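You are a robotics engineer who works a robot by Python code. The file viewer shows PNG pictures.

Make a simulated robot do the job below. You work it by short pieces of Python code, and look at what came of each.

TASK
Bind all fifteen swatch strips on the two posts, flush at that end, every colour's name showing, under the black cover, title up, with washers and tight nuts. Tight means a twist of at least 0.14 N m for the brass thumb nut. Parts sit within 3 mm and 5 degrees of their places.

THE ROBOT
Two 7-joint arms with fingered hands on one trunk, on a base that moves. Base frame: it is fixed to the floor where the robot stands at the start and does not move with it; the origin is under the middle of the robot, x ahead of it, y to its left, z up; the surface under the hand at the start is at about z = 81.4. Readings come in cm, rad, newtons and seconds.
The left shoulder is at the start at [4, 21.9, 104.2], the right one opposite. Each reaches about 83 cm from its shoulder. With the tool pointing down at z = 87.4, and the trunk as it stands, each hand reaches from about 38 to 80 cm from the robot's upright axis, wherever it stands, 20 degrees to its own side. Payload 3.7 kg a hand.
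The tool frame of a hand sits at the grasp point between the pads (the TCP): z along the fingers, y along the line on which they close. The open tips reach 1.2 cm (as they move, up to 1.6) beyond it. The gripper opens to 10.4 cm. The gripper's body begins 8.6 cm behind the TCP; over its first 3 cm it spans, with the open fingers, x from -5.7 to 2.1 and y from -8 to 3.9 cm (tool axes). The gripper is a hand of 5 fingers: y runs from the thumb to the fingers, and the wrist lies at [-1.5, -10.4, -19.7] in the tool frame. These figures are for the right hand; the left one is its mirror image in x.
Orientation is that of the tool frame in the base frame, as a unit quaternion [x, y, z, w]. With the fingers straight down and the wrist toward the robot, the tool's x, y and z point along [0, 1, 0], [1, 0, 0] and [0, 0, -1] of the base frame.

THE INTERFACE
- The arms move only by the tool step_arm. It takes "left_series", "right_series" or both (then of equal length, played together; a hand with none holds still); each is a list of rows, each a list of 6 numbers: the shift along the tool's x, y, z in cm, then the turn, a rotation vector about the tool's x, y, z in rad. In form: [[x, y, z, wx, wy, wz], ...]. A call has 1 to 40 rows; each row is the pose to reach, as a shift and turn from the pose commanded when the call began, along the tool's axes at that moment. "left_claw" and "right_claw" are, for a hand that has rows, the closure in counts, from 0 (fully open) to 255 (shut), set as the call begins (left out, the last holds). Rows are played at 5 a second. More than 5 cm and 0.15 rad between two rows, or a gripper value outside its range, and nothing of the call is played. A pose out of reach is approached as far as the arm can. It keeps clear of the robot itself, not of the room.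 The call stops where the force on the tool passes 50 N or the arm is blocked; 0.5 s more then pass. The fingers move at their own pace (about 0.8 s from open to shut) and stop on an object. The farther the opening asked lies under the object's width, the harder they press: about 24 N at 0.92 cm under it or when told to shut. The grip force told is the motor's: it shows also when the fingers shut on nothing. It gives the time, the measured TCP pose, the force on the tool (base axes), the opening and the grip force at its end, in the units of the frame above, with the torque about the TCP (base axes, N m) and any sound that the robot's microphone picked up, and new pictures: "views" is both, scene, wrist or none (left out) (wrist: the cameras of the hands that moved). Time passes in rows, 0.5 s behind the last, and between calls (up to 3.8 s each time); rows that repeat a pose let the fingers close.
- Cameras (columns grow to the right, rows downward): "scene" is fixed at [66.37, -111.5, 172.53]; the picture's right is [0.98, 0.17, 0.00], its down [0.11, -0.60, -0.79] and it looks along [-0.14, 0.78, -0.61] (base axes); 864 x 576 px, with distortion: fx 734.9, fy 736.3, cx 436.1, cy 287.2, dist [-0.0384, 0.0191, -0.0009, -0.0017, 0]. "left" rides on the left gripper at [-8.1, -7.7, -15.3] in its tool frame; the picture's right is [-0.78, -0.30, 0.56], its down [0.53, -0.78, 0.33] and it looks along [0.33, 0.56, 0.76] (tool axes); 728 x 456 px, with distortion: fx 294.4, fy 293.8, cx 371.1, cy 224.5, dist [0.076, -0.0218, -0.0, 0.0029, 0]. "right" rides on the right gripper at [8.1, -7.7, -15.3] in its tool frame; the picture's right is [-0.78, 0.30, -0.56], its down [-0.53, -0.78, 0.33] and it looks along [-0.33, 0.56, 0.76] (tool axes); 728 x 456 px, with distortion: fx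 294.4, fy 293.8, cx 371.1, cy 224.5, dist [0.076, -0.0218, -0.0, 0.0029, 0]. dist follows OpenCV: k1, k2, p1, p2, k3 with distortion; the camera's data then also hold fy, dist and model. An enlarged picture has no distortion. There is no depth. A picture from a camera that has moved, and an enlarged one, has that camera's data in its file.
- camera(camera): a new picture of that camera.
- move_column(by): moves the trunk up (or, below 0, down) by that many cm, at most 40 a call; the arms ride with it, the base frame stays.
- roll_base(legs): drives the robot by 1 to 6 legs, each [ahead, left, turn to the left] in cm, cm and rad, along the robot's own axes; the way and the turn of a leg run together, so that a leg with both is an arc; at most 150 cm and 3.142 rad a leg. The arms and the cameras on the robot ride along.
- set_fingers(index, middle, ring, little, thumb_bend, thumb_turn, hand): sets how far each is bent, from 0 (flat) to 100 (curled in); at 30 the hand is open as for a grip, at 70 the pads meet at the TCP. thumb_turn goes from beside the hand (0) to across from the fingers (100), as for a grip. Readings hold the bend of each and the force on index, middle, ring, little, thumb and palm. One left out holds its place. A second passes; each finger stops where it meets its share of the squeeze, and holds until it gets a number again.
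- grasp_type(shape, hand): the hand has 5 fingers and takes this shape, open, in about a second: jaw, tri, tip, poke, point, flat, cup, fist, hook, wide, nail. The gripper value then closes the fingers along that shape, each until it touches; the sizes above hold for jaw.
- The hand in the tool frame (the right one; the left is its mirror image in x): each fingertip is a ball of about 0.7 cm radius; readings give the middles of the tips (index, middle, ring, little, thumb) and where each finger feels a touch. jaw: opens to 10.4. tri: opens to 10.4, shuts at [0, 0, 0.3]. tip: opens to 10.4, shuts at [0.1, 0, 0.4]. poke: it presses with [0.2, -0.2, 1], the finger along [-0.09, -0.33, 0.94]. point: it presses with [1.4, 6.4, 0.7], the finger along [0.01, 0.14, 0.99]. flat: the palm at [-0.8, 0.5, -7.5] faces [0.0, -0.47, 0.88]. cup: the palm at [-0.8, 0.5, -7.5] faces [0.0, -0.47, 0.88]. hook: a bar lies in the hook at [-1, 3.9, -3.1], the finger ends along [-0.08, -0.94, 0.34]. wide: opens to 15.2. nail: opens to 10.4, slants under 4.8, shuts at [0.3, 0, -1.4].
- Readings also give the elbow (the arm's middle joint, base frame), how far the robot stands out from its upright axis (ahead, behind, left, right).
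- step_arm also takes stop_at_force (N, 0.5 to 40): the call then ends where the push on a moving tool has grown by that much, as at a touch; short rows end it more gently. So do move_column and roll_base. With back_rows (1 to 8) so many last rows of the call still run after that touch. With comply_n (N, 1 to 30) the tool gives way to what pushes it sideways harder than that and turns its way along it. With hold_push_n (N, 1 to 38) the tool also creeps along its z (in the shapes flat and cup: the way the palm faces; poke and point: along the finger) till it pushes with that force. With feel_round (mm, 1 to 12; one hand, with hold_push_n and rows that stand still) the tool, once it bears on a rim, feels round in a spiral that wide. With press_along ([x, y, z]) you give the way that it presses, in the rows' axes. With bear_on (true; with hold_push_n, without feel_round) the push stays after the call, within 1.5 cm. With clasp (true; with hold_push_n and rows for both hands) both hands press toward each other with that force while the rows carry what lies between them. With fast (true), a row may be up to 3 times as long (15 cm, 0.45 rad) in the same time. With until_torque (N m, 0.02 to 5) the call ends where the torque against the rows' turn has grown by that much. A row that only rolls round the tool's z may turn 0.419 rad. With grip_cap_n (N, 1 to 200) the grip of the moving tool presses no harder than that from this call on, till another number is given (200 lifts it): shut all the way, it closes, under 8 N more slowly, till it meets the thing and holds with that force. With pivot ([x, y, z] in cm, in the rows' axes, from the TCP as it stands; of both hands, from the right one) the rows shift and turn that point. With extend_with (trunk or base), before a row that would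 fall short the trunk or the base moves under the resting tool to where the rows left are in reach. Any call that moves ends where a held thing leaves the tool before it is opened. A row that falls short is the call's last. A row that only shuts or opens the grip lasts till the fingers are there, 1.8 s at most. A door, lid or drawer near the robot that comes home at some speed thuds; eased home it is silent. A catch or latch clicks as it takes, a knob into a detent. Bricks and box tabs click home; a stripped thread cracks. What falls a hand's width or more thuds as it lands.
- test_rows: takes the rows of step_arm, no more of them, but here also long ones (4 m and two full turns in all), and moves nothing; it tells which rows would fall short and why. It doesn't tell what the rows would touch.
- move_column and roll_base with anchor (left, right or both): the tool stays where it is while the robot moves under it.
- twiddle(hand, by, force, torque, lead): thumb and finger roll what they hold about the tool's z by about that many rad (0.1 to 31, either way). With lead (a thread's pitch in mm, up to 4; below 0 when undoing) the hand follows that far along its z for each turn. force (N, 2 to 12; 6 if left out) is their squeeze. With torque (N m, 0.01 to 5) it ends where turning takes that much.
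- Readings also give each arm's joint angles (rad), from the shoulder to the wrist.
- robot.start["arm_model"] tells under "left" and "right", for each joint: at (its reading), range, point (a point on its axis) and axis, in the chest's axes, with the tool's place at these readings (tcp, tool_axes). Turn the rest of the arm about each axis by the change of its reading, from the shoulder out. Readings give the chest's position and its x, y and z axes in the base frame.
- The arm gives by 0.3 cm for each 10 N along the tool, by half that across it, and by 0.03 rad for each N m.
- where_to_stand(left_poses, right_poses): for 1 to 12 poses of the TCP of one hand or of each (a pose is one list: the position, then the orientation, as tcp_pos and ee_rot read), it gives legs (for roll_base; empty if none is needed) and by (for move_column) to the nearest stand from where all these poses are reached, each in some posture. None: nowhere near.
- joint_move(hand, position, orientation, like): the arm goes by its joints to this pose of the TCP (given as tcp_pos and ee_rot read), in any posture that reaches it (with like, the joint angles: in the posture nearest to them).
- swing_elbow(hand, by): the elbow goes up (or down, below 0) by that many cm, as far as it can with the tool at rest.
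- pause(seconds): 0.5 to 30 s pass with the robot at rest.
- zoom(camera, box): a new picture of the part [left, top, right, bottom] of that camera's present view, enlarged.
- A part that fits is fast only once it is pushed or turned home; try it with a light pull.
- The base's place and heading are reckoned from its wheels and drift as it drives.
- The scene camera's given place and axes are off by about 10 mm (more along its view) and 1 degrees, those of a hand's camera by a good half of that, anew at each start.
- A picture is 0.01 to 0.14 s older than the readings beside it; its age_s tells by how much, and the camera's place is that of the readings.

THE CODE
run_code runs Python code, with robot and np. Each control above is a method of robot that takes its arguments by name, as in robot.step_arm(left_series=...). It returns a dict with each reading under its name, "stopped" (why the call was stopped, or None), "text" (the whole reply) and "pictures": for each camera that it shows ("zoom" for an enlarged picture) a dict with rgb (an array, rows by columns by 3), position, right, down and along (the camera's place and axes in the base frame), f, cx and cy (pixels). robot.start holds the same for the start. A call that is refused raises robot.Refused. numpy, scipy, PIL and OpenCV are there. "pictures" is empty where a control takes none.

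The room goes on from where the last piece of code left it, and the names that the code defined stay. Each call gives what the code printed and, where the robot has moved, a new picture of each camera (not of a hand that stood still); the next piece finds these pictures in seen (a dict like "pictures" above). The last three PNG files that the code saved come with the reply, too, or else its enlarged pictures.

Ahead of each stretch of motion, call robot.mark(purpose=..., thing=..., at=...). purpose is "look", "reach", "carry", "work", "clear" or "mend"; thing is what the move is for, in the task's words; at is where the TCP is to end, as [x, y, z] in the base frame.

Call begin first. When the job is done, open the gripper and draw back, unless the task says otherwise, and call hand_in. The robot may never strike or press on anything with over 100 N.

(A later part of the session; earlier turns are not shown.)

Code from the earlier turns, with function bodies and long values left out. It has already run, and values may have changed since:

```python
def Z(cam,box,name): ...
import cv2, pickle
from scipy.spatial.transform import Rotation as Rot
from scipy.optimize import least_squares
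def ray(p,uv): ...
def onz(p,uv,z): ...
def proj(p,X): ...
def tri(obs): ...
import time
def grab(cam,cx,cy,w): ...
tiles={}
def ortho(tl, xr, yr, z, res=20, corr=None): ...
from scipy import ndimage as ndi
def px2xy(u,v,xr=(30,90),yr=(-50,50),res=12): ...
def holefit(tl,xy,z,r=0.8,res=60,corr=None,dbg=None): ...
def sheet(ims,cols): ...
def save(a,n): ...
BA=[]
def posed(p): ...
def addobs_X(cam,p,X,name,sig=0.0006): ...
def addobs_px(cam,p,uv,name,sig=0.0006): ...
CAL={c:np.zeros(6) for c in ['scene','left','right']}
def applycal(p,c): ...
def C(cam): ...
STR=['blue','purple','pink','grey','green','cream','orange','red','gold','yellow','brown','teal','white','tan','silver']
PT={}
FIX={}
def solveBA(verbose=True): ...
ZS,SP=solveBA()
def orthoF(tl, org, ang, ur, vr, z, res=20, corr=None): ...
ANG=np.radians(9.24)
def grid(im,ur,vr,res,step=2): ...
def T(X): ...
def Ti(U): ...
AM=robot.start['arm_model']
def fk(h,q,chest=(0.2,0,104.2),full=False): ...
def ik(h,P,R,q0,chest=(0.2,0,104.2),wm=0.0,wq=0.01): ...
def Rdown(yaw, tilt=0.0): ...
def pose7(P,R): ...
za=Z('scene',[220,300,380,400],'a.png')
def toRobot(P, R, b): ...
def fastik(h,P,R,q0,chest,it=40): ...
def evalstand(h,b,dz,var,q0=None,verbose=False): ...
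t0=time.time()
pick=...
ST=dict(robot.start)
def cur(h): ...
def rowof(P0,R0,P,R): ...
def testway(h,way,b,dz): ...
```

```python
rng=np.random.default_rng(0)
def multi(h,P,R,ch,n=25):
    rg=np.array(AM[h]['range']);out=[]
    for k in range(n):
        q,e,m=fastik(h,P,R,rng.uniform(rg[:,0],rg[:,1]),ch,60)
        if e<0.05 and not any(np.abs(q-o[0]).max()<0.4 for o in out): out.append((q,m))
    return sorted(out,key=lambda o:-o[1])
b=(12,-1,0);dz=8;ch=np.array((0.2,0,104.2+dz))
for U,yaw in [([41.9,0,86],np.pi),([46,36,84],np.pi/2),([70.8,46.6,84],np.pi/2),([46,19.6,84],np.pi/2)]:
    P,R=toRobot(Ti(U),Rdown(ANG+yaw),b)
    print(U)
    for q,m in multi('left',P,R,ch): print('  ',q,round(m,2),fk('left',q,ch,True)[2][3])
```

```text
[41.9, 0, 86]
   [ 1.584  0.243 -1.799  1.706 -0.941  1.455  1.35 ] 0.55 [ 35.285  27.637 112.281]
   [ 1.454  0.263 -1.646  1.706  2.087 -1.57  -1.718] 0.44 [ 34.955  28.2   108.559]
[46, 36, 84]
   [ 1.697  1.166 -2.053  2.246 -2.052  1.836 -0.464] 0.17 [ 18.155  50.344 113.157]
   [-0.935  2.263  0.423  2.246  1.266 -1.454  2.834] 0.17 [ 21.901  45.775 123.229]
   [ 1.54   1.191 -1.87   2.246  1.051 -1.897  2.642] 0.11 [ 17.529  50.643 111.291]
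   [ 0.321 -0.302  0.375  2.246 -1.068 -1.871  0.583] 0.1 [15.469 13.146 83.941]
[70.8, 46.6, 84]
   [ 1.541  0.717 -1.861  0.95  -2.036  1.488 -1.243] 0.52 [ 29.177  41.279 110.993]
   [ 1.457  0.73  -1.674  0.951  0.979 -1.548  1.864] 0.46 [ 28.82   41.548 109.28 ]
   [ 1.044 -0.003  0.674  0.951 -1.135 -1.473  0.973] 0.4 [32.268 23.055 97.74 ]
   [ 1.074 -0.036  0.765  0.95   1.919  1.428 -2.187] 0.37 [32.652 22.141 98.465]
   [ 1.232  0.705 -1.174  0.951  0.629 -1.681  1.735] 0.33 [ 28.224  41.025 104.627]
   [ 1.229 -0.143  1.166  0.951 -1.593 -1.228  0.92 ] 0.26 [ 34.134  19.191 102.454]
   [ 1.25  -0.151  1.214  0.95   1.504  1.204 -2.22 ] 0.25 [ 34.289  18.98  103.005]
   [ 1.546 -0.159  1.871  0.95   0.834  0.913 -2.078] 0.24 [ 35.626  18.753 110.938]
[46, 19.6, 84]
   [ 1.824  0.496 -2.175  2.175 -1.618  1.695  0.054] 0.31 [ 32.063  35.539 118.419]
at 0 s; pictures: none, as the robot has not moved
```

```python
QL=np.array([1.584,0.243,-1.799,1.706,-0.941,1.455,1.35]);QR=np.array([1.653,0.075,-1.933,1.897,-2.271,1.33,-1.284])
def evalstand2(h,b,dz,verbose=False):
    ch=np.array((0.2,0,104.2+dz));res=[];var=np.pi if h=='left' else 0
    q=QL if h=='left' else QR
    for U in [[41.9,6,91],[41.9,-3,84],[41.9,0,89]]:
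        P,R=toRobot(Ti(U),Rdown(ANG+var),b);q,e,m=fastik(h,P,R,q,ch,20);res.append((e,m,q[3]))
        if verbose: print('jig',round(e,2),round(m,2),q,fk(h,q,ch,True)[2][[3,5]].ravel())
    qj=q
    for uv in pick[h]:
        q=qj
        for s in (0.5,1):
            P,R=toRobot(Ti([41.9+(uv[0]-41.9)*s,(uv[1])*s,89-5.5*s]),Rdown(ANG+var-np.pi/2*s),b);q,e,m=fastik(h,P,R,q,ch,15)
        res.append((e,m,q[3]))
        if verbose: print(uv,round(e,2),round(m,2),q,fk(h,q,ch,True)[2][[3,5]].ravel())
    return np.array(res)
for bu in [9,11,13]:
 for bv in [-6,-3,0]:
  for hd in [-0.16,0]:
   for dz in [5,10,15]:
    s=f'{bu} {bv} {hd} {dz} '
    ok=True
    for h in ['left','right']:
        r=evalstand2(h,(bu,bv,hd),dz)
        s+=f' | {h[0]} e{r[:,0].max():.1f} mj{r[:3,1].min():.2f} m{r[3:,1].min():.2f} elb{r[:,2].min():.2f}'
        ok&=r[:,0].max()<0.3 and r[:,1].min()>0.12
    if ok: print(s)
```

```text
9 -6 0 5  | l e0.0 mj0.38 m0.20 elb0.50 | r e0.0 mj0.23 m0.21 elb0.71
9 -6 0 10  | l e0.0 mj0.43 m0.28 elb0.34 | r e0.0 mj0.21 m0.31 elb0.62
9 -3 0 5  | l e0.0 mj0.40 m0.19 elb0.64 | r e0.0 mj0.19 m0.24 elb0.73
9 -3 0 10  | l e0.0 mj0.45 m0.26 elb0.53 | r e0.0 mj0.24 m0.32 elb0.64
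9 -3 0 15  | l e0.0 mj0.48 m0.24 elb0.27 | r e0.0 mj0.27 m0.32 elb0.46
9 0 0 10  | l e0.0 mj0.46 m0.25 elb0.65 | r e0.0 mj0.17 m0.30 elb0.52
9 0 0 15  | l e0.0 mj0.48 m0.32 elb0.47 | r e0.1 mj0.24 m0.21 elb0.24
11 -6 0 5  | l e0.0 mj0.40 m0.18 elb0.75 | r e0.0 mj0.21 m0.19 elb0.90
11 -6 0 10  | l e0.0 mj0.45 m0.27 elb0.66 | r e0.0 mj0.18 m0.29 elb0.83
11 -6 0 15  | l e0.0 mj0.49 m0.29 elb0.50 | r e0.0 mj0.16 m0.33 elb0.71
11 -3 -0.16 10  | l e0.0 mj0.50 m0.20 elb1.03 | r e0.0 mj0.16 m0.25 elb0.41
11 -3 0 5  | l e0.0 mj0.43 m0.17 elb0.85 | r e0.0 mj0.15 m0.22 elb0.91
11 -3 0 10  | l e0.0 mj0.47 m0.24 elb0.77 | r e0.0 mj0.20 m0.32 elb0.85
11 -3 0 15  | l e0.0 mj0.51 m0.31 elb0.64 | r e0.0 mj0.23 m0.32 elb0.73
11 0 -0.16 10  | l e0.0 mj0.53 m0.17 elb1.09 | r e0.2 mj0.22 m0.15 elb0.18
11 0 0 10  | l e0.0 mj0.49 m0.23 elb0.85 | r e0.0 mj0.12 m0.29 elb0.76
11 0 0 15  | l e0.0 mj0.50 m0.30 elb0.73 | r e0.0 mj0.20 m0.30 elb0.63
13 -6 0 5  | l e0.0 mj0.43 m0.15 elb0.92 | r e0.0 mj0.17 m0.17 elb1.05
13 -6 0 10  | l e0.0 mj0.48 m0.25 elb0.86 | r e0.0 mj0.14 m0.28 elb0.99
13 -6 0 15  | l e0.0 mj0.51 m0.28 elb0.74 | r e0.0 mj0.13 m0.33 elb0.89
13 -3 -0.16 10  | l e0.0 mj0.45 m0.17 elb1.16 | r e0.0 mj0.12 m0.35 elb0.70
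13 -3 0 10  | l e0.0 mj0.50 m0.22 elb0.94 | r e0.0 mj0.16 m0.32 elb1.01
13 -3 0 15  | l e0.0 mj0.53 m0.30 elb0.84 | r e0.0 mj0.19 m0.32 elb0.91
13 0 -0.16 10  | l e0.0 mj0.50 m0.15 elb1.22 | r e0.0 mj0.17 m0.34 elb0.60
13 0 -0.16 15  | l e0.0 mj0.53 m0.24 elb1.13 | r e0.0 mj0.18 m0.33 elb0.40
13 0 0 15  | l e0.0 mj0.51 m0.28 elb0.91 | r e0.0 mj0.16 m0.30 elb0.83
at 0 s; pictures: none, as the robot has not moved
```

```python
b=(9.5,-3,0);dz=10
def tp(U,yaw):
    P,R=toRobot(Ti(U),Rdown(ANG+yaw),b);return pose7(P-[0,0,dz],R)
L=[tp([41.9,-2,84],np.pi),tp([41.9,5,91],np.pi)]+[tp([*uv,84],np.pi/2) for uv in pick['left']]
Rr=[tp([41.9,-2,84],0),tp([41.9,7.5,91],0)]+[tp([*uv,84],-np.pi/2) for uv in pick['right']]
print(robot.where_to_stand(left_poses=L)['text']);print(robot.where_to_stand(right_poses=Rr)['text'])
print('R',testway('right',[([46,-23,95],-np.pi/2),([46,-23,84],-np.pi/2),([41.9,0,92],0),([41.9,-3,84],0),([41.9,7.5,91],0),([55,-15,92],-.8),([70.8,-23,84],-np.pi/2),([70.8,-50,84],-np.pi/2),([70.8,-50,92],-np.pi/2)],b,dz))
evalstand2('left',b,dz,True);evalstand2('right',b,dz,True)
print(Ti([b[0],b[1],0]))
```

```text
legs: [[7.5, 0.0, 0.0]]
by: -10.0
legs: [[7.5, 0.0, 0.0]]
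by: -10.0
R every row is in reach
right fingertips at the last pose, as now bent (base frame): [[61.8, -52.9, 81.8], [60.1, -53.0, 81.7], [58.4, -53.0, 82.1], [56.9, -52.8, 84.0], [61.2, -41.2, 81.9]]
jig 0.0 0.45 [ 1.684  0.466 -1.83   1.779 -0.894  1.554  1.216] [ 33.098  34.417 117.108  42.845   7.492 110.723]
jig 0.0 0.53 [ 1.496  0.185 -1.819  1.543 -1.003  1.475  1.259] [ 35.443  25.804 111.472  42.846  -1.508 103.723]
jig 0.0 0.49 [ 1.612  0.288 -1.803  1.658 -0.917  1.515  1.272] [ 34.987  29.019 115.147  42.845   1.492 108.723]
(46, 36) 0.0 0.26 [ 1.634  1.154 -2.053  2.113 -2.116  1.749 -0.544] [ 18.533  50.167 114.292  35.001  28.556 103.222]
(46, 46) 0.0 0.38 [ 1.562  1.393 -1.946  1.98  -2.244  1.625 -0.877] [ 11.483  52.773 113.499  35.     38.557 103.224]
(46, 19.6) 0.0 0.3 [ 1.735  0.563 -2.168  2.084 -1.738  1.706 -0.051] [ 31.543  37.413 117.738  34.998  12.152 103.222]
(70.8, 19.2) 0.0 0.38 [ 1.53   0.174 -1.995  0.799 -1.814  1.625 -0.909] [ 35.53   25.566 112.225  59.799  11.756 103.223]
(70.8, 38) 0.0 0.54 [ 1.517  0.522 -1.947  0.822 -1.945  1.468 -1.166] [ 32.373  36.091 112.049  59.8    30.556 103.224]
(70.8, 46.6) 0.0 0.57 [ 1.474  0.57  -1.912  0.604 -1.952  1.347 -1.39 ] [ 31.554  37.428 110.967  59.8    39.156 103.224]
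jig 0.0 0.28 [ 1.888 -0.125 -1.889  2.07  -1.987  1.496 -0.879] [ 33.886 -16.104 123.45   21.952   7.499 110.729]
jig 0.01 0.23 [ 1.724  0.092 -2.114  2.281 -2.316  1.503 -0.786] [ 35.548 -23.147 118.142  21.955  -1.493 103.731]
jig 0.01 0.26 [ 1.871  0.023 -1.99   2.248 -2.105  1.478 -0.817] [ 34.588 -20.865 122.919  21.953   1.504 108.73 ]
(46, -23.2) 0.0 0.32 [ 1.741  0.474 -2.166  2.053 -1.682  1.69  -0.008] [ 32.77  -34.942 118.121  35.003  -9.751 103.228]
(46, -50) 0.0 0.34 [ 1.545  1.357 -1.93   2.016 -2.232  1.665 -0.818] [ 12.564 -52.538 113.342  35.002 -36.553 103.227]
(70.8, -23.2) 0.0 0.36 [ 1.513  0.125 -1.962  0.759 -1.833  1.651 -0.904] [ 35.636 -24.079 111.72   59.8    -9.751 103.226]
(70.8, -41) 0.0 0.49 [ 1.511  0.489 -1.917  0.859 -1.963  1.517 -1.11 ] [ 32.821 -35.185 111.891  59.802 -27.55  103.226]
(70.8, -50) 0.0 0.6 [ 1.476  0.573 -1.876  0.697 -1.996  1.404 -1.315] [ 31.54  -37.53  111.076  59.802 -36.549 103.226]
[ 9.858 -1.436  0.   ]
at 0 s; pictures: scene
```

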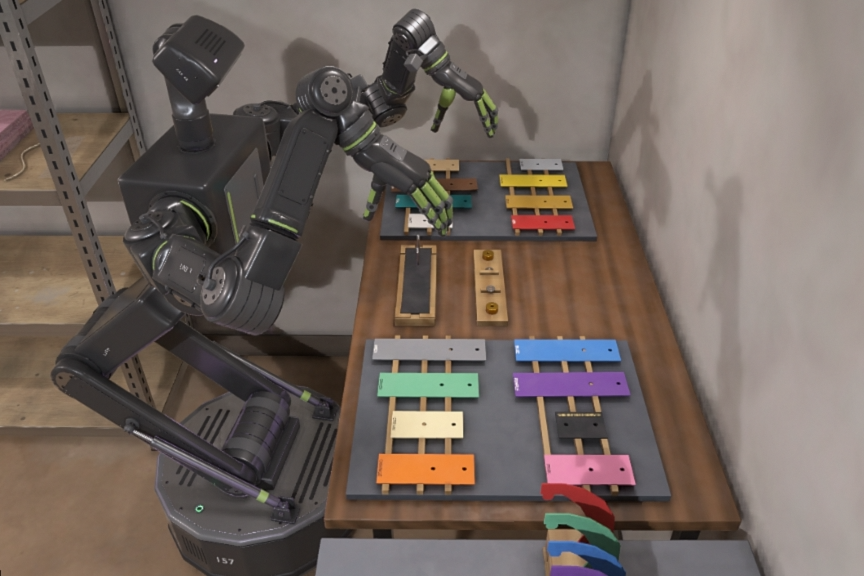

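```python
def upd(r,show=True):
    ST.update({k:v for k,v in r.items() if k!='pictures'})
    if r.get('stopped'): print('STOPPED:',r['stopped'])
    return r
robot.mark(purpose='reach',thing='brown swatch strip',at=list(map(float,Ti([46,36,97]))))
r=upd(robot.move_column(by=10))
r=upd(robot.roll_base(legs=[[10.5,-2.3,0.157]]))
print(r['text'])
```

```text
t: 3.5
left_tcp_pos: [53.82, 33.05, 114.98]
left_ee_rot: [0.651, 0.759, -0.003, -0.002]
left_force: [0.3, 0.0, -0.6]
left_torque: [0.0, -0.03, 0.0]
left_finger_gap: 10.36
left_grasp_force: 0.1
left_shape: jaw
left_bend: [30.0, 30.0, 30.0, 30.0, 30.0, 97.0]
left_finger forces: [0.1, 0.0, 0.1, 0.1, 0.1, 0.0]
left_fingertips: [[-0.6, 5.78, 0.35], [1.14, 5.92, 0.39], [2.77, 5.96, -0.02], [4.29, 5.7, -2.02], [-0.04, -5.81, 0.24]]
left_joint angles: [1.401, 0.819, -0.567, 1.868, 1.127, -2.011, 0.674]
left_elbow: [29.96, 46.32, 112.4]
right_tcp_pos: [59.59, -15.03, 123.33]
right_ee_rot: [0.65, 0.76, -0.002, -0.002]
right_force: [-0.2, -0.1, -0.1]
right_torque: [-0.03, -0.01, 0.02]
right_finger_gap: 10.37
right_grasp_force: 0.1
right_shape: jaw
right_bend: [30.0, 30.0, 30.0, 30.0, 30.0, 97.0]
right_finger forces: [0.1, 0.0, 0.0, 0.0, 0.0, 0.0]
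right_fingertips: [[0.65, 5.79, 0.36], [-1.13, 5.9, 0.4], [-2.8, 5.89, 0.04], [-4.24, 5.67, -1.94], [-0.02, -5.95, 0.19]]
right_joint angles: [1.85, 0.723, -0.911, 1.74, -1.792, 2.011, -2.265]
right_elbow: [44.52, -38.62, 122.36]
trunk travel left (down, up): [-38.2, 9.0]
robot x, y, heading: [10.83, -1.65, 0.153]
stands out: [55.5, 35.4, 52.4, 49.6]
chest position: [11.39, -1.5, 114.49]
chest axes: [[0.988, 0.1547, -0.0037], [-0.1547, 0.988, -0.0002], [0.0037, 0.0008, 1.0]]
at 4 s; pictures: scene, right, left
```

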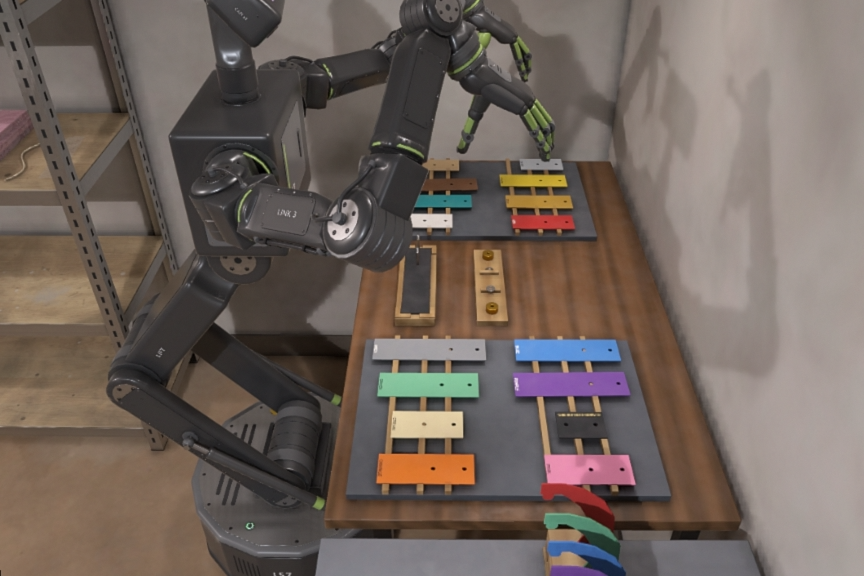

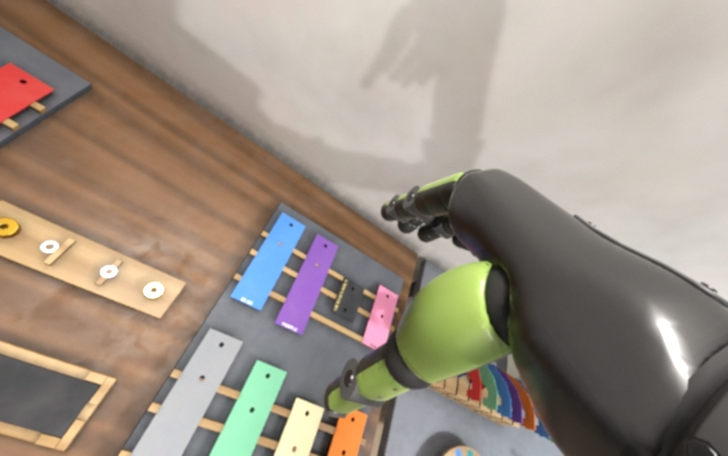

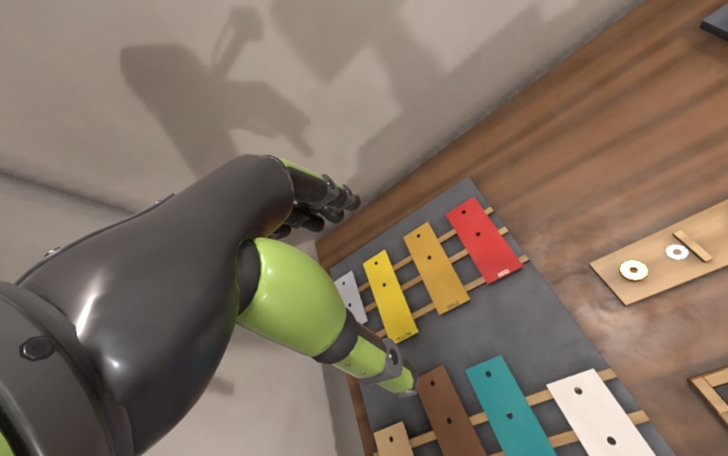

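```python
def campose(cam): return robot.camera(camera=cam)['pictures'][cam]
def holefit2(tl,xy,z,corr,dbg=None,r=0.8,res=60):
    # returns centre, diameter, roundness
    xy=np.array(xy,float)
    for it in range(3):
        im=ortho(tl,(xy[0]-r,xy[0]+r+1e-6),(xy[1]-r,xy[1]+r+1e-6),z,res,corr).astype(float)
        im=cv2.GaussianBlur(im,(0,0),1.0)
        n=im.shape[0];yy,xx=np.mgrid[:n,:n];rr=np.hypot(yy-n/2+.5,xx-n/2+.5)/res
        bg=np.median(im[(rr>0.55)&(rr<0.78)],0)
        d=np.linalg.norm(im-bg,axis=2)
        th=0.4*(np.percentile(d[rr<0.35],50) if it else np.percentile(d[rr<0.75],90))
        m=ndi.binary_fill_holes(ndi.binary_closing(d>th,iterations=2))
        lab,k=ndi.label(m)
        if k==0: return xy,0,0
        l=np.bincount(lab[rr<(0.35 if it else 0.7)],minlength=k+1)[1:].argmax()+1
        m=lab==l
        cy,cx=ndi.center_of_mass(m)
        xy=np.array([xy[0]+r-(cy+.5)/res,xy[1]+r-(cx+.5)/res])
    D=2*np.sqrt(m.sum()/np.pi)
    circ=np.hypot(yy-cy,xx-cx)<D/2
    iou=(circ&m).sum()/(circ|m).sum()
    if dbg is not None:
        o=im.astype(np.uint8).copy();o[m^ndi.binary_erosion(m)]=[255,0,255];dbg.append(o)
    return xy,D/res,iou
VIEWS=[]
def survey(cam,names,w=130,dbg=None,tl=None):
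    p=campose(cam);q=C(cam)(p);H,W=p['rgb'].shape[:2];tl=[] if tl is None else tl;got=[]
    for n in names:
        if (PT[n]-q['position'])@q['along']<3: continue
        v=PT[n]-q['position']
        if np.hypot(v@q['right'],v@q['down'])/(v@q['along'])>1.45: continue
        uv=proj(q,PT[n])
        if not(8<uv[0]<W-8 and 8<uv[1]<H-8): continue
        def covered(t):
            a=proj(C(cam)(t),PT[n]+np.array([[1,1,0],[1,-1,0],[-1,1,0],[-1,-1,0]])*0.9)
            return (a>0).all() and (a[:,0]<W).all() and (a[:,1]<H).all()
        use=[t for t in tl if covered(t)]
        if not use: tl.append(grab(cam,*uv,w));use=[tl[-1]]
        xy,D,iou=holefit2(use[:1],PT[n][:2],PT[n][2],C(cam),dbg)
        if 0.66<D<0.8 and iou>0.9:
            o,d=ray(use[0],proj(C(cam)(use[0]),np.r_[xy,PT[n][2]]))
            addobs_X(cam,use[0],o+30*d,n,0.0002 if cam=='scene' else 0.0006);got.append((n,(xy-PT[n][:2]).round(2)))
    return got,tl
NE0=len(BA)
def solveBA(verbose=True):
    names=sorted({b[3] for b in BA});idx={n:i for i,n in enumerate(names)}
    X0=np.array([PT[n] for n in names])
    cams=['scene','left','right']
    ci=np.array([cams.index(b[0]) for b in BA]);pi=np.array([idx[b[3]] for b in BA])
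    keys=[(b[0],)+tuple(np.round(b[1]['position'],1)) for b in BA];vk=list(dict.fromkeys(keys));vi=np.array([vk.index(k) for k in keys]);nv=len(vk)
    e0=np.array([i<NE0 and b[0]!='scene' for i,b in enumerate(BA)])
    Ms=[]
    for b in BA:
        u,_,vt=np.linalg.svd(np.stack([b[1]['right'],b[1]['down'],b[1]['along']],1));Ms.append(u@vt)
    Ms=np.array(Ms);Ps=np.array([b[1]['position'] for b in BA]);N=np.array([b[2] for b in BA]);SG=np.array([b[4] for b in BA])
    hs=[idx[s+i] for s in STR for i in '01' if s+i in idx]
    prs=np.array([(idx[s+'0'],idx[s+'1']) for s in STR+['cover','post'] if s+'0' in idx and s+'1' in idx])
    o=26+6*nv
    def f(x):
        c=x[:18].reshape(3,6);zs,sp=x[18:20];E=x[20:26];V=x[26:o].reshape(nv,6);X=x[o:].reshape(-1,3)
        Rc=Rot.from_rotvec(c[:,3:]).as_matrix()
        Xw=X[pi];Xw=Xw+e0[:,None]*(E[:3]+np.cross(E[3:],Xw-[0,0,83]))
        w=Xw-Ps-V[vi,:3];w=w-np.cross(V[vi,3:],w)
        v=np.einsum('nji,nj->ni',Ms,w)-c[ci,:3]
        v=np.einsum('nji,nj->ni',Rc[ci],v)
        r=[((v[:,:2]/v[:,2:]-N)/SG[:,None]).ravel()]
        r.append((c/np.array([[1,1,1.5,.015,.015,.015],[.4,.4,.6,.007,.007,.007],[.4,.4,.6,.007,.007,.007]])).ravel())
        r.append(E/np.array([.5,.5,.1,.002,.002,.01]));r.append((V/np.array([.05]*3+[.0015]*3)).ravel())
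        r.append((X[hs,2]-zs)/0.01)
        r.append((np.linalg.norm(X[prs[:,0]]-X[prs[:,1]],axis=1)-sp)/0.01)
        for g in (['jTL','jBL','jTR','jBR'],['bTL','bBL','bTR','bBR'],['post0','post1'],['nutL','nutR'],['cover0','cover1']):
            z=X[[idx[n] for n in g],2];r.append((z-z.mean())/0.02)
        for n,(P,s) in FIX.items():
            if n in idx: r.append((X[idx[n]]-P)/s)
        return np.concatenate(r)
    x0=np.r_[np.concatenate([CAL[c] for c in cams]),ZS,SP,np.zeros(6+6*nv),np.ravel(X0)]
    s=least_squares(f,x0,loss='soft_l1',x_scale='jac',max_nfev=40)
    x=s.x
    for i,c in enumerate(cams): CAL[c]=x[6*i:6*i+6]
    for n in names: PT[n]=x[o+3*idx[n]:o+3+3*idx[n]]
    cov=np.linalg.pinv(s.jac.T@s.jac);sd=np.sqrt(np.diag(cov))
    r=f(x)[:2*len(BA)].reshape(-1,2)
    if verbose:
        for i,c in enumerate(cams): print(c,CAL[c][:3],np.degrees(CAL[c][3:]),'sd',sd[6*i:6*i+3],np.degrees(sd[6*i+3:6*i+6]))
        print('zs,sp',x[18:20],sd[18:20],'rms',np.sqrt((r**2).mean()).round(2),'E',x[20:23],np.degrees(x[23:26]),'post',PT['post0'],PT['post1'],sd[o+3*idx['post0']:o+3+3*idx['post0']])
        for k,V in zip(vk,x[26:o].reshape(nv,6)): print('  view',k[0],np.array(k[1:]),V[:3],V[3:]*1000)
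        print('outliers',[(BA[i][0],BA[i][3],r[i].round(1)) for i in np.where(np.abs(r).max(1)>3)[0]])
    return x[18],x[19]
PT['silver0']=Ti([75.8,46.6,ZS]);PT['silver1']=Ti([71.06,46.6,ZS]);PT['tan0']=Ti([49.5,45.95,ZS]);PT['tan1']=Ti([44.75,45.95,ZS])
HOLES=[s+i for s in STR+['cover'] for i in '01']
g,tS=survey('scene',[s+i for s in ['silver','tan','teal','white'] for i in '01']);print(g)
g,_=survey('left',HOLES);print(g)
g,_=survey('right',HOLES);print(g)
ZS,SP=solveBA()
save(grid(orthoF(tS+[grab('scene',440,185,144)],(0,0),ANG,(30,58),(16,52),ZS,25,C('scene')),(30,58),(16,52),25),'a.png')
```

```text
[('silver0', array([ 0.01, -0.03])), ('silver1', array([ 0.01, -0.02])), ('tan0', array([-0.04, -0.02])), ('tan1', array([-0.03, -0.02])), ('teal0', array([0.01, 0.03])), ('teal1', array([0.  , 0.04])), ('white0', array([0.  , 0.02])), ('white1', array([0.  , 0.01]))]
[('red0', array([ 0.35, -0.3 ])), ('red1', array([ 0.35, -0.29])), ('gold0', array([ 0.38, -0.3 ])), ('gold1', array([ 0.37, -0.28])), ('yellow0', array([ 0.41, -0.29])), ('yellow1', array([ 0.41, -0.26])), ('brown0', array([ 0.36, -0.23])), ('brown1', array([ 0.35, -0.22])), ('teal0', array([ 0.35, -0.23])), ('teal1', array([ 0.34, -0.21])), ('white0', array([ 0.31, -0.23])), ('white1', array([ 0.31, -0.21])), ('tan0', array([ 0.35, -0.24])), ('silver0', array([ 0.42, -0.34])), ('silver1', array([ 0.43, -0.31]))]
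[('blue0', array([ 0.2 , -0.16])), ('blue1', array([ 0.21, -0.16])), ('purple0', array([ 0.21, -0.15])), ('purple1', array([ 0.22, -0.17])), ('pink0', array([ 0.24, -0.15])), ('pink1', array([ 0.25, -0.14])), ('grey0', array([ 0.22, -0.19])), ('grey1', array([ 0.22, -0.2 ])), ('green0', array([ 0.23, -0.19])), ('green1', array([ 0.23, -0.2 ])), ('cream0', array([ 0.24, -0.21])), ('orange0', array([ 0.26, -0.21])), ('red0', array([ 0.16, -0.2 ])), ('cover0', array([ 0.25, -0.16]))]
scene [-0.006  0.005 -0.945] [-0.013  0.032  0.248] sd [0.624 0.529 1.088] [0.093 0.221 0.181]
left [ 0.2    0.208 -0.249] [-0.07   0.115  0.191] sd [0.388 0.363 0.435] [0.198 0.145 0.215]
right [-0.002 -0.456  0.155] [ 0.101 -0.278  0.198] sd [0.326 0.397 0.398] [0.175 0.151 0.21 ]
zs,sp [83.387  4.75 ] [0.605 0.044] rms 0.15 E [-0.241  0.15  -0.018] [-0.005 -0.016  0.054] post [40.414 13.971 87.662] [41.165  9.281 87.668] [0.402 0.379 0.575]
  view scene [  66.4 -111.5  172.5] [ 0.    -0.001  0.001] [-0.007  0.029 -0.03 ]
  view right [ 38.1 -12.8 128.7] [ 0.002  0.008 -0.004] [0.095 0.372 1.07 ]
  view left [ 40.   19.5 120.4] [ 0.    -0.01   0.009] [-0.233 -0.129 -1.016]
  view left [ 47.6  23.8 130.2] [-0.006  0.008 -0.01 ] [0.216 0.308 0.846]
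  view right [ 50.9  -8.3 138.5] [ 0.003 -0.006  0.005] [ 0.202 -0.356 -1.077]
outliers []
at 4 s; pictures: a.png
```

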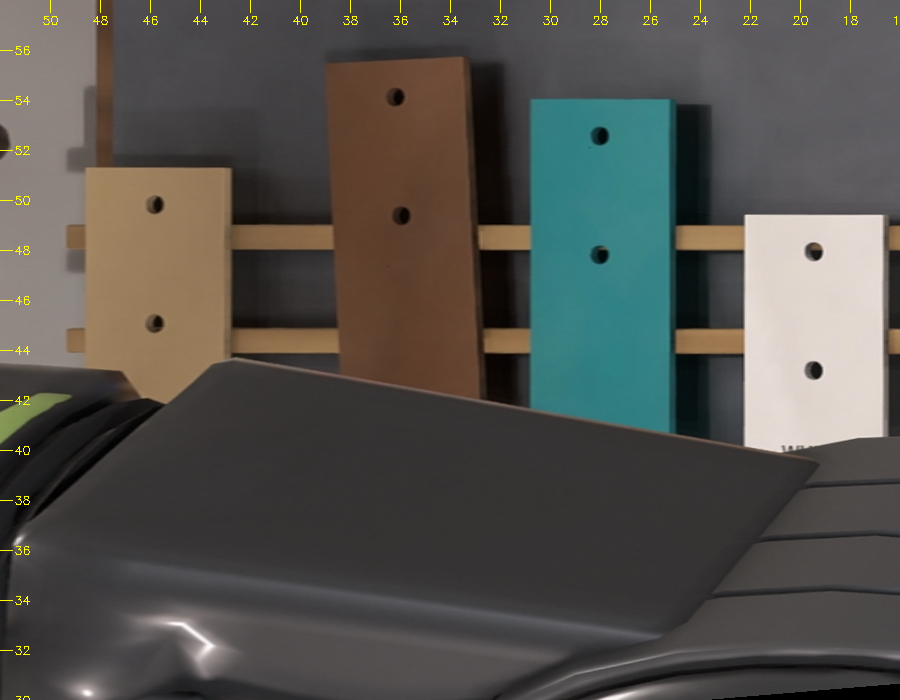

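```python
def chest(): return np.array(ST['chest position']),np.array(ST['chest axes']).T
def ikw(h,P,R,q0,it=40):
    c,A=chest();return fastik(h,A.T@(P-c),A.T@R,q0,np.zeros(3),it)
def fkw(h,q):
    c,A=chest();p,r,pts,ax=fk(h,q,np.zeros(3),True);return A@p+c,A@r,pts@A.T+c
def heading(n): d=PT[n+'0']-PT[n+'1'];return np.arctan2(d[1],d[0])
for z in [90,93,96]:
    q,e,m=ikw('left',Ti([46.4,36,z]),Rdown(heading('brown')+np.pi/2),[1.634,1.154,-2.053,2.113,-2.116,1.749,-0.544]);print(z,q,e,m)
q,e,m=ikw('left',Ti([46.4,36,94]),Rdown(heading('brown')+np.pi/2),[1.634,1.154,-2.053,2.113,-2.116,1.749,-0.544]);QLb=q
q0=np.array(ST['left_joint angles'])
for s in np.linspace(0,1,9):
    p,r,pts=fkw('left',q0+(q-q0)*s);print(s,T(p),'elbow',T(pts[3]),'wrist',T(pts[5]))
print('right',T(ST['right_tcp_pos']))
```

```text
90 [ 1.841  1.218 -2.06   2.189 -1.976  1.875 -0.571] 0.006983537290842951 0.13224939183427553
93 [ 1.976  1.219 -2.102  2.201 -1.903  1.913 -0.6  ] 0.007629624910440966 0.09440904268735628
96 [ 2.11   1.212 -2.145  2.202 -1.829  1.948 -0.631] 0.008300542772256857 0.059311289612981044
0.0 [ 58.465  23.866 115.22 ] elbow [ 37.505  40.855 112.372] wrist [ 48.099  25.444 134.979]
0.125 [ 67.602  23.745 122.189] elbow [ 36.68   41.753 113.962] wrist [ 48.269  23.104 133.422]
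0.25 [ 70.81   21.082 131.518] elbow [ 35.674  42.649 115.357] wrist [ 48.447  21.574 131.28 ]
0.375 [ 68.172  13.729 136.796] elbow [ 34.503  43.541 116.546] wrist [ 48.564  20.847 128.715]
0.5 [ 62.605   4.954 132.92 ] elbow [ 33.188  44.423 117.517] wrist [ 48.537  20.855 125.873]
0.625 [ 57.221   1.141 120.329] elbow [ 31.748  45.287 118.26 ] wrist [ 48.274  21.486 122.87 ]
0.75 [ 53.317   6.68  105.113] elbow [ 30.207  46.122 118.767] wrist [ 47.697  22.588 119.801]
0.875 [50.214 20.351 94.937] elbow [ 28.589  46.916 119.034] wrist [ 46.749  23.987 116.735]
1.0 [46.406 36.003 94.   ] elbow [ 26.922  47.654 119.058] wrist [ 45.401  25.499 113.723]
right [ 56.403 -24.403 123.33 ]
at 4 s; pictures: none, as the robot has not moved
```

```python
Pb=Ti([46.4,35.9,95.0]);Rb=Rdown(heading('brown')+np.pi/2)
robot.mark(purpose='reach',thing='brown swatch strip',at=list(map(float,Pb)))
r=upd(robot.grasp_type(shape='tri',hand='left'))
print(r['left_fingertips'],r['left_bend'])
try:
    r=upd(robot.joint_move(hand='left',position=list(map(float,Pb)),orientation=list(map(float,Rot.from_matrix(Rb).as_quat())),like=list(map(float,QLb))))
    print(r['text'])
except robot.Refused as e: print('refused',e)
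```

```text
[[-0.95, 5.83, 0.31], [0.87, 5.96, 0.45], [2.59, -0.65, -5.2], [3.75, -0.92, -5.7], [-0.04, -5.81, 0.24]] [31.0, 30.0, 93.0, 93.0, 30.0, 97.0]
t: 10.8
left_tcp_pos: [40.04, 42.87, 95.01]
left_ee_rot: [-0.101, 0.995, 0.0, -0.003]
left_force: [1.1, 0.7, -0.3]
left_torque: [0.0, -0.02, -0.02]
left_finger_gap: 10.2
left_grasp_force: 0.2
left_shape: tri
left_bend: [31.0, 30.0, 95.0, 96.0, 30.0, 97.0]
left_finger forces: [0.1, 0.0, 0.0, 0.1, 0.1, 0.0]
left_fingertips: [[-0.95, 5.83, 0.31], [0.87, 5.96, 0.45], [2.55, -0.74, -5.42], [3.58, -0.75, -6.2], [0.06, -5.96, 0.13]]
left_joint angles: [1.986, 1.215, -2.039, 2.194, -1.862, 1.967, -0.63]
left_elbow: [18.83, 51.41, 118.93]
right_tcp_pos: [59.4, -14.98, 123.36]
right_ee_rot: [0.65, 0.76, -0.002, 0.0]
right_force: [0.9, -0.4, -0.7]
right_torque: [0.03, 0.04, -0.03]
right_finger_gap: 10.37
right_grasp_force: 0.1
right_shape: jaw
right_bend: [30.0, 30.0, 30.0, 30.0, 30.0, 97.0]
right_finger forces: [0.0, 0.0, 0.0, 0.0, 0.0, 0.0]
right_fingertips: [[0.65, 5.79, 0.36], [-1.13, 5.9, 0.4], [-2.8, 5.89, 0.04], [-4.24, 5.67, -1.94], [-0.02, -5.95, 0.19]]
right_joint angles: [1.854, 0.728, -0.923, 1.744, -1.789, 2.0, -2.262]
right_elbow: [44.35, -38.5, 122.62]
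trunk travel left (down, up): [-38.2, 9.0]
robot x, y, heading: [10.83, -1.65, 0.153]
stands out: [53.4, 35.5, 58.3, 49.6]
chest position: [11.02, -1.35, 114.51]
chest axes: [[0.988, 0.1546, -0.0015], [-0.1546, 0.988, -0.0006], [0.0014, 0.0008, 1.0]]
at 11 s; pictures: scene, left
```

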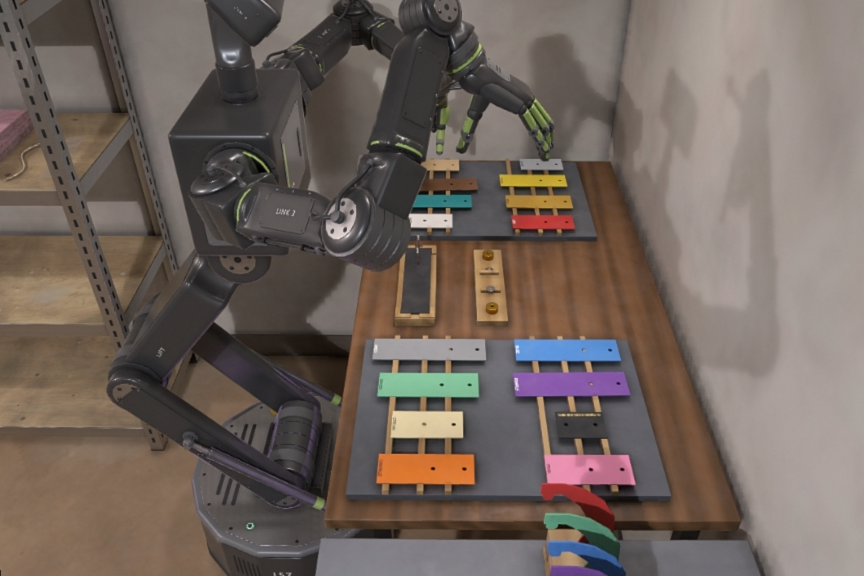

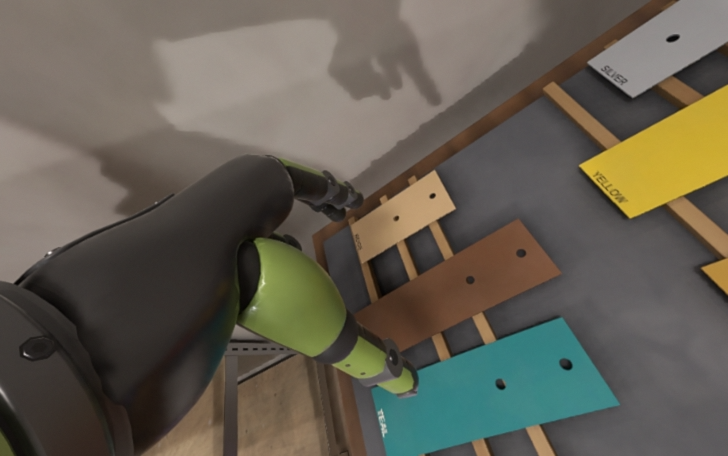

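```python
from scipy.spatial.transform import Slerp
from scipy.interpolate import PchipInterpolator
def pathrows(h,way,vmax=4.0,wmax=0.13,n=None,hold=0,ease=True):
    """way: list of (P,R). smooth path from the measured pose"""
    P0,R0=cur(h)
    Ps=np.array([P0]+[np.array(w[0],float) for w in way])
    Rs=Rot.from_matrix([R0]+[w[1] for w in way])
    seg=np.maximum(np.linalg.norm(np.diff(Ps,axis=0),axis=1)/vmax,(Rs[:-1].inv()*Rs[1:]).magnitude()/wmax)+1e-4
    s=np.r_[0,np.cumsum(seg)]
    fP=PchipInterpolator(s,Ps) if len(s)>2 else (lambda t:Ps[0]+np.outer(t/s[-1],Ps[1]-Ps[0]))
    rv=(Rs[0].inv()*Rs).as_rotvec()
    fR=PchipInterpolator(s,rv) if len(s)>2 else (lambda t:np.outer(t/s[-1],rv[1]))
    N=n or max(1,int(np.ceil(s[-1]*(1.15 if ease else 1))))
    while True:
        t=np.arange(0,N+1)/N
        if ease and N>3:
            v=np.minimum(1,np.minimum(np.arange(1,N+1)/2.0,np.arange(N,0,-1)/2.5));t=np.r_[0,np.cumsum(v)]/v.sum()
        P=fP(t*s[-1]);W=fR(t*s[-1]);RR=Rot.from_rotvec(W)
        if np.linalg.norm(np.diff(P,axis=0),axis=1).max()<=min(4.9,vmax*1.22) and (RR[:-1].inv()*RR[1:]).magnitude().max()<=0.147 and np.linalg.norm(np.diff(W,axis=0),axis=1).max()<=0.147: break
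        N+=1
    rows=[list(map(float,np.r_[R0.T@(p-P0),w])) for p,w in zip(P[1:],W[1:])]
    return rows+[rows[-1]]*hold
def brief(r,hs=('left','right')):
    for h in hs:
        P,R=cur(h);y=R[:,1]
        print(h,'T',T(P).round(2),'yaw',round(np.degrees(np.arctan2(y[1],y[0])-ANG),2),'z',R[:2,2].round(3),'F',ST[h+'_force'],'M',ST[h+'_torque'],'gap',ST[h+'_finger_gap'],'g',ST[h+'_grasp_force'],'ff',ST[h+'_finger forces'])
    snd=[l for l in r['text'].split('\n') if 'sound' in l.lower() or 'short' in l.lower() or 'stop' in l.lower()]
    if snd: print(snd)
def go(h,way,claw=None,vmax=4.0,wmax=0.13,n=None,hold=0,ease=True,test=False,quiet=False,**kw):
    rows=pathrows(h,way,vmax,wmax,n,hold,ease)
    if test:
        t=robot.test_rows(**{h+'_series':rows})['text']
        if 'every row is in reach' not in t: raise RuntimeError(t)
    a={h+'_series':rows}
    if claw is not None: a[h+'_claw']=int(claw)
    r=upd(robot.step_arm(**a,**kw))
    if not quiet: brief(r,[h])
    return r
def mark(p,thing,P): robot.mark(purpose=p,thing=thing,at=[round(float(x),2) for x in P])
Pg=Ti([46.4,-23.3,94]);Rg=Rdown(heading('grey')-np.pi/2)
mark('reach','grey swatch strip',Pg)
r=upd(robot.grasp_type(shape='tri',hand='right'))
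r=go('right',[(Pg,Rg)],claw=80,test=True)
print(r['right_fingertips'],r['right_joint angles'],r['right_elbow'])
g,_=survey('left',HOLES);print(g)
g,_=survey('right',HOLES);print(g)
ZS,SP=solveBA()
```

```text
right T [ 46.2  -23.4   94.02] yaw -90.06 z [-0.004 -0.002] F [0.1, 0.1, -0.5] M [0.0, 0.02, -0.02] gap 7.18 g 0.0 ff [0.1, 0.0, 0.1, 0.0, 0.1, 0.0]
[[0.92, 4.3, 0.41], [-0.8, 4.27, 0.37], [-2.5, -0.7, -5.51], [-3.72, -0.83, -6.18], [0.07, -4.33, 0.3]] [2.042, 0.506, -2.107, 2.149, -1.417, 1.759, -0.086] [45.77, -32.35, 126.14]
[('brown0', array([0.38, 0.28])), ('brown1', array([0.41, 0.27])), ('teal0', array([0.4 , 0.33])), ('teal1', array([0.43, 0.33])), ('tan0', array([0.42, 0.18])), ('tan1', array([0.46, 0.19])), ('silver1', array([0.19, 0.15]))]
[('purple1', array([0.14, 0.15])), ('grey0', array([0.23, 0.16])), ('grey1', array([0.25, 0.17])), ('green0', array([0.23, 0.2 ])), ('green1', array([0.24, 0.21])), ('cream0', array([0.22, 0.25])), ('orange0', array([0.2 , 0.28])), ('orange1', array([0.22, 0.29])), ('cover1', array([0.14, 0.21]))]
scene [ 0.289  0.305 -1.812] [-0.013 -0.033  0.216] sd [0.285 0.308 0.346] [0.091 0.13  0.113]
left [-0.037  0.324 -0.064] [-0.024  0.141  0.131] sd [0.207 0.153 0.281] [0.132 0.099 0.12 ]
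right [ 0.009 -0.507  0.259] [ 0.166 -0.283  0.139] sd [0.209 0.138 0.28 ] [0.117 0.087 0.106]
zs,sp [82.945  4.79 ] [0.372 0.011] rms 0.16 E [-0.178  0.188  0.015] [ 0.001 -0.045  0.041] post [40.458 14.163 87.256] [41.219  9.434 87.263] [0.055 0.058 0.37 ]
  view scene [  66.4 -111.5  172.5] [ 0.001 -0.001  0.   ] [-0.007  0.032 -0.017]
  view right [ 38.1 -12.8 128.7] [0.002 0.014 0.006] [0.331 0.051 0.568]
  view left [ 40.   19.5 120.4] [ 0.    -0.016 -0.01 ] [-0.047  0.149 -0.504]
  view left [ 47.6  23.8 130.2] [ 0.005  0.014 -0.021] [0.383 0.348 1.49 ]
  view right [ 50.9  -8.3 138.5] [ 0.007 -0.001  0.035] [ 0.469 -0.953 -1.228]
  view left [ 49.5  37.  110.2] [-0.003 -0.011  0.035] [ 0.409 -0.325 -0.763]
  view right [ 56.2  -6.8 109.4] [-0.011  0.001 -0.047] [0.798 0.564 0.492]
outliers []
at 16 s; pictures: scene, right, 138_zoom.png, 139_zoom.png, 140_zoom.png
```

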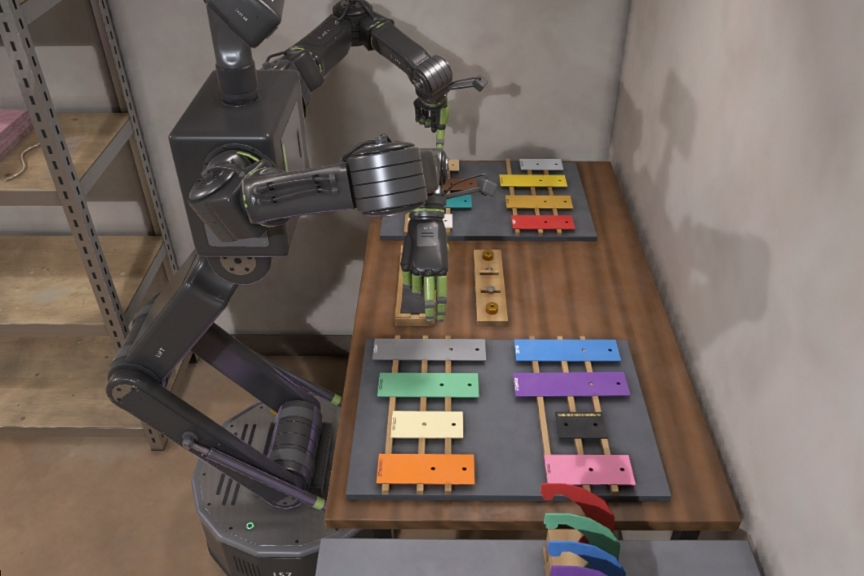

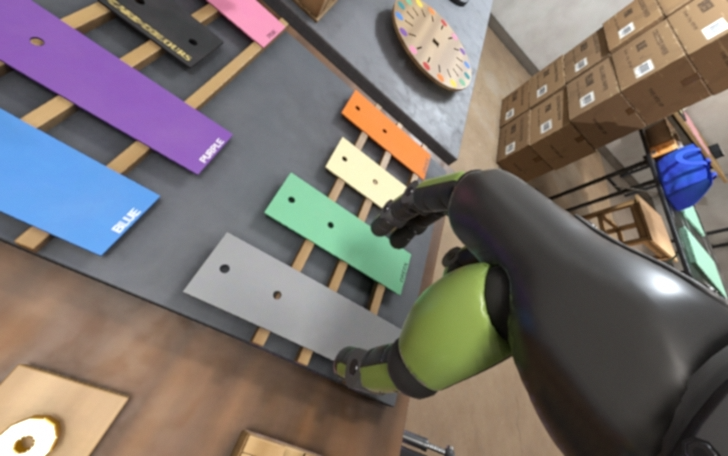

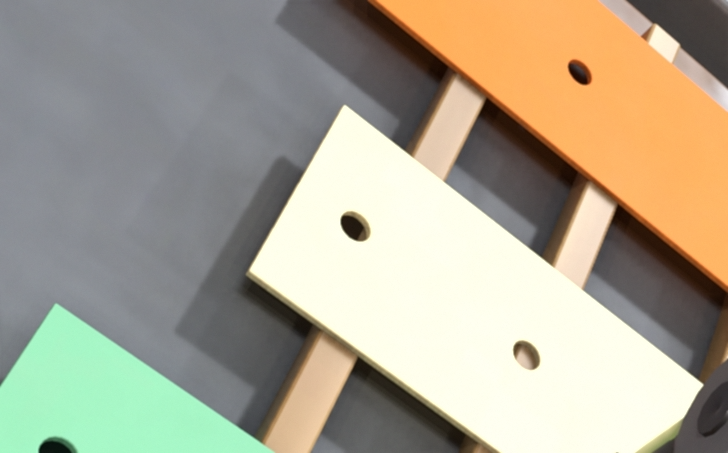

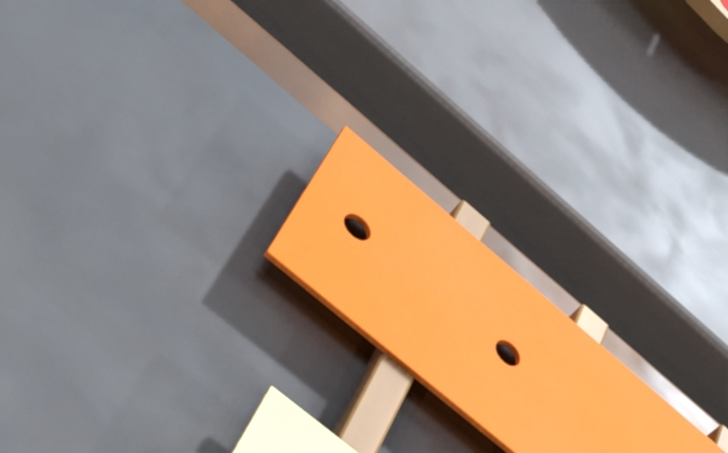

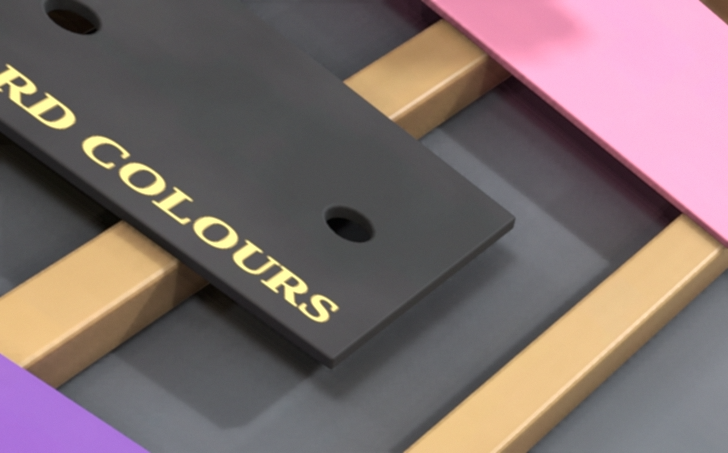

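```python
print([round(np.degrees(heading(s)),2) for s in STR+['cover','post']])
ANG=np.median([heading(s) for s in STR]);print(np.degrees(ANG))
for n in sorted(PT): print(n,T(PT[n]).round(2),end=' | ')
tl=[grab('left',470,300,240),grab('left',430,220,160)]
save(grid(orthoF(tl,(0,0),ANG,(36,58),(24,50),ZS,35,C('left')),(36,58),(24,50),35,1),'a.png')
save(grid(orthoF(tiles['scene'],(0,0),ANG,(32,82),(-40,-16),ZS-0.2,22,C('scene')),(32,82),(-40,-16),22,1),'b.png')
```

```text
[np.float64(9.21), np.float64(10.35), np.float64(9.6), np.float64(9.22), np.float64(9.25), np.float64(9.19), np.float64(9.23), np.float64(9.19), np.float64(9.2), np.float64(9.15), np.float64(12.13), np.float64(9.18), np.float64(9.16), np.float64(9.06), np.float64(9.01), np.float64(9.26), np.float64(99.14)]
9.204004546575927
bBL [54.18  9.89 81.74] | bBR [ 54.19 -14.02  81.74] | bTL [60.1   9.86 81.74] | bTR [ 60.12 -14.01  81.74] | blue0 [ 78.04 -23.5   82.94] | blue1 [ 73.25 -23.5   82.95] | brown0 [54.23 36.62 82.94] | brown1 [49.44 36.38 82.95] | cover0 [ 72.55 -41.47  83.04] | cover1 [ 67.76 -41.47  83.04] | cream0 [ 49.49 -41.47  82.94] | cream1 [ 44.7  -41.47  82.95] | gold0 [76.4  28.36 82.94] | gold1 [71.62 28.36 82.94] | green0 [ 52.29 -32.49  82.94] | green1 [ 47.5  -32.49  82.95] | grey0 [ 53.89 -23.5   82.94] | grey1 [ 49.09 -23.5   82.95] | jBL [39.41  8.97 82.81] | jBR [ 39.36 -13.16  82.81] | jTL [44.99  8.93 82.81] | jTR [ 44.97 -13.14  82.8 ] | nutL [57.17  6.92 82.99] | nutR [ 57.18 -11.07  82.99] | orange0 [ 51.09 -50.46  82.94] | orange1 [ 46.3  -50.46  82.94] | pink0 [ 75.25 -50.44  82.95] | pink1 [ 70.46 -50.47  82.94] | post0 [42.2   7.51 87.26] | post1 [42.2   2.72 87.26] | purple0 [ 78.03 -31.99  82.95] | purple1 [ 73.24 -32.08  82.95] | red0 [75.61 19.38 82.94] | red1 [70.82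 19.38 82.94] | silver0 [76.44 46.93 82.95] | silver1 [71.65 46.94 82.94] | tan0 [49.87 46.3  82.94] | tan1 [45.08 46.31 82.94] | teal0 [52.67 28.37 82.95] | teal1 [47.88 28.37 82.95] | wL [57.26  2.28 81.92] | wR [57.17 -5.06 82.73] | white0 [48.02 19.75 82.95] | white1 [43.23 19.75 82.94] | yellow0 [76.35 38.39 82.94] | yellow1 [71.56 38.39 82.95] |
at 16 s; pictures: a.png, b.png
```

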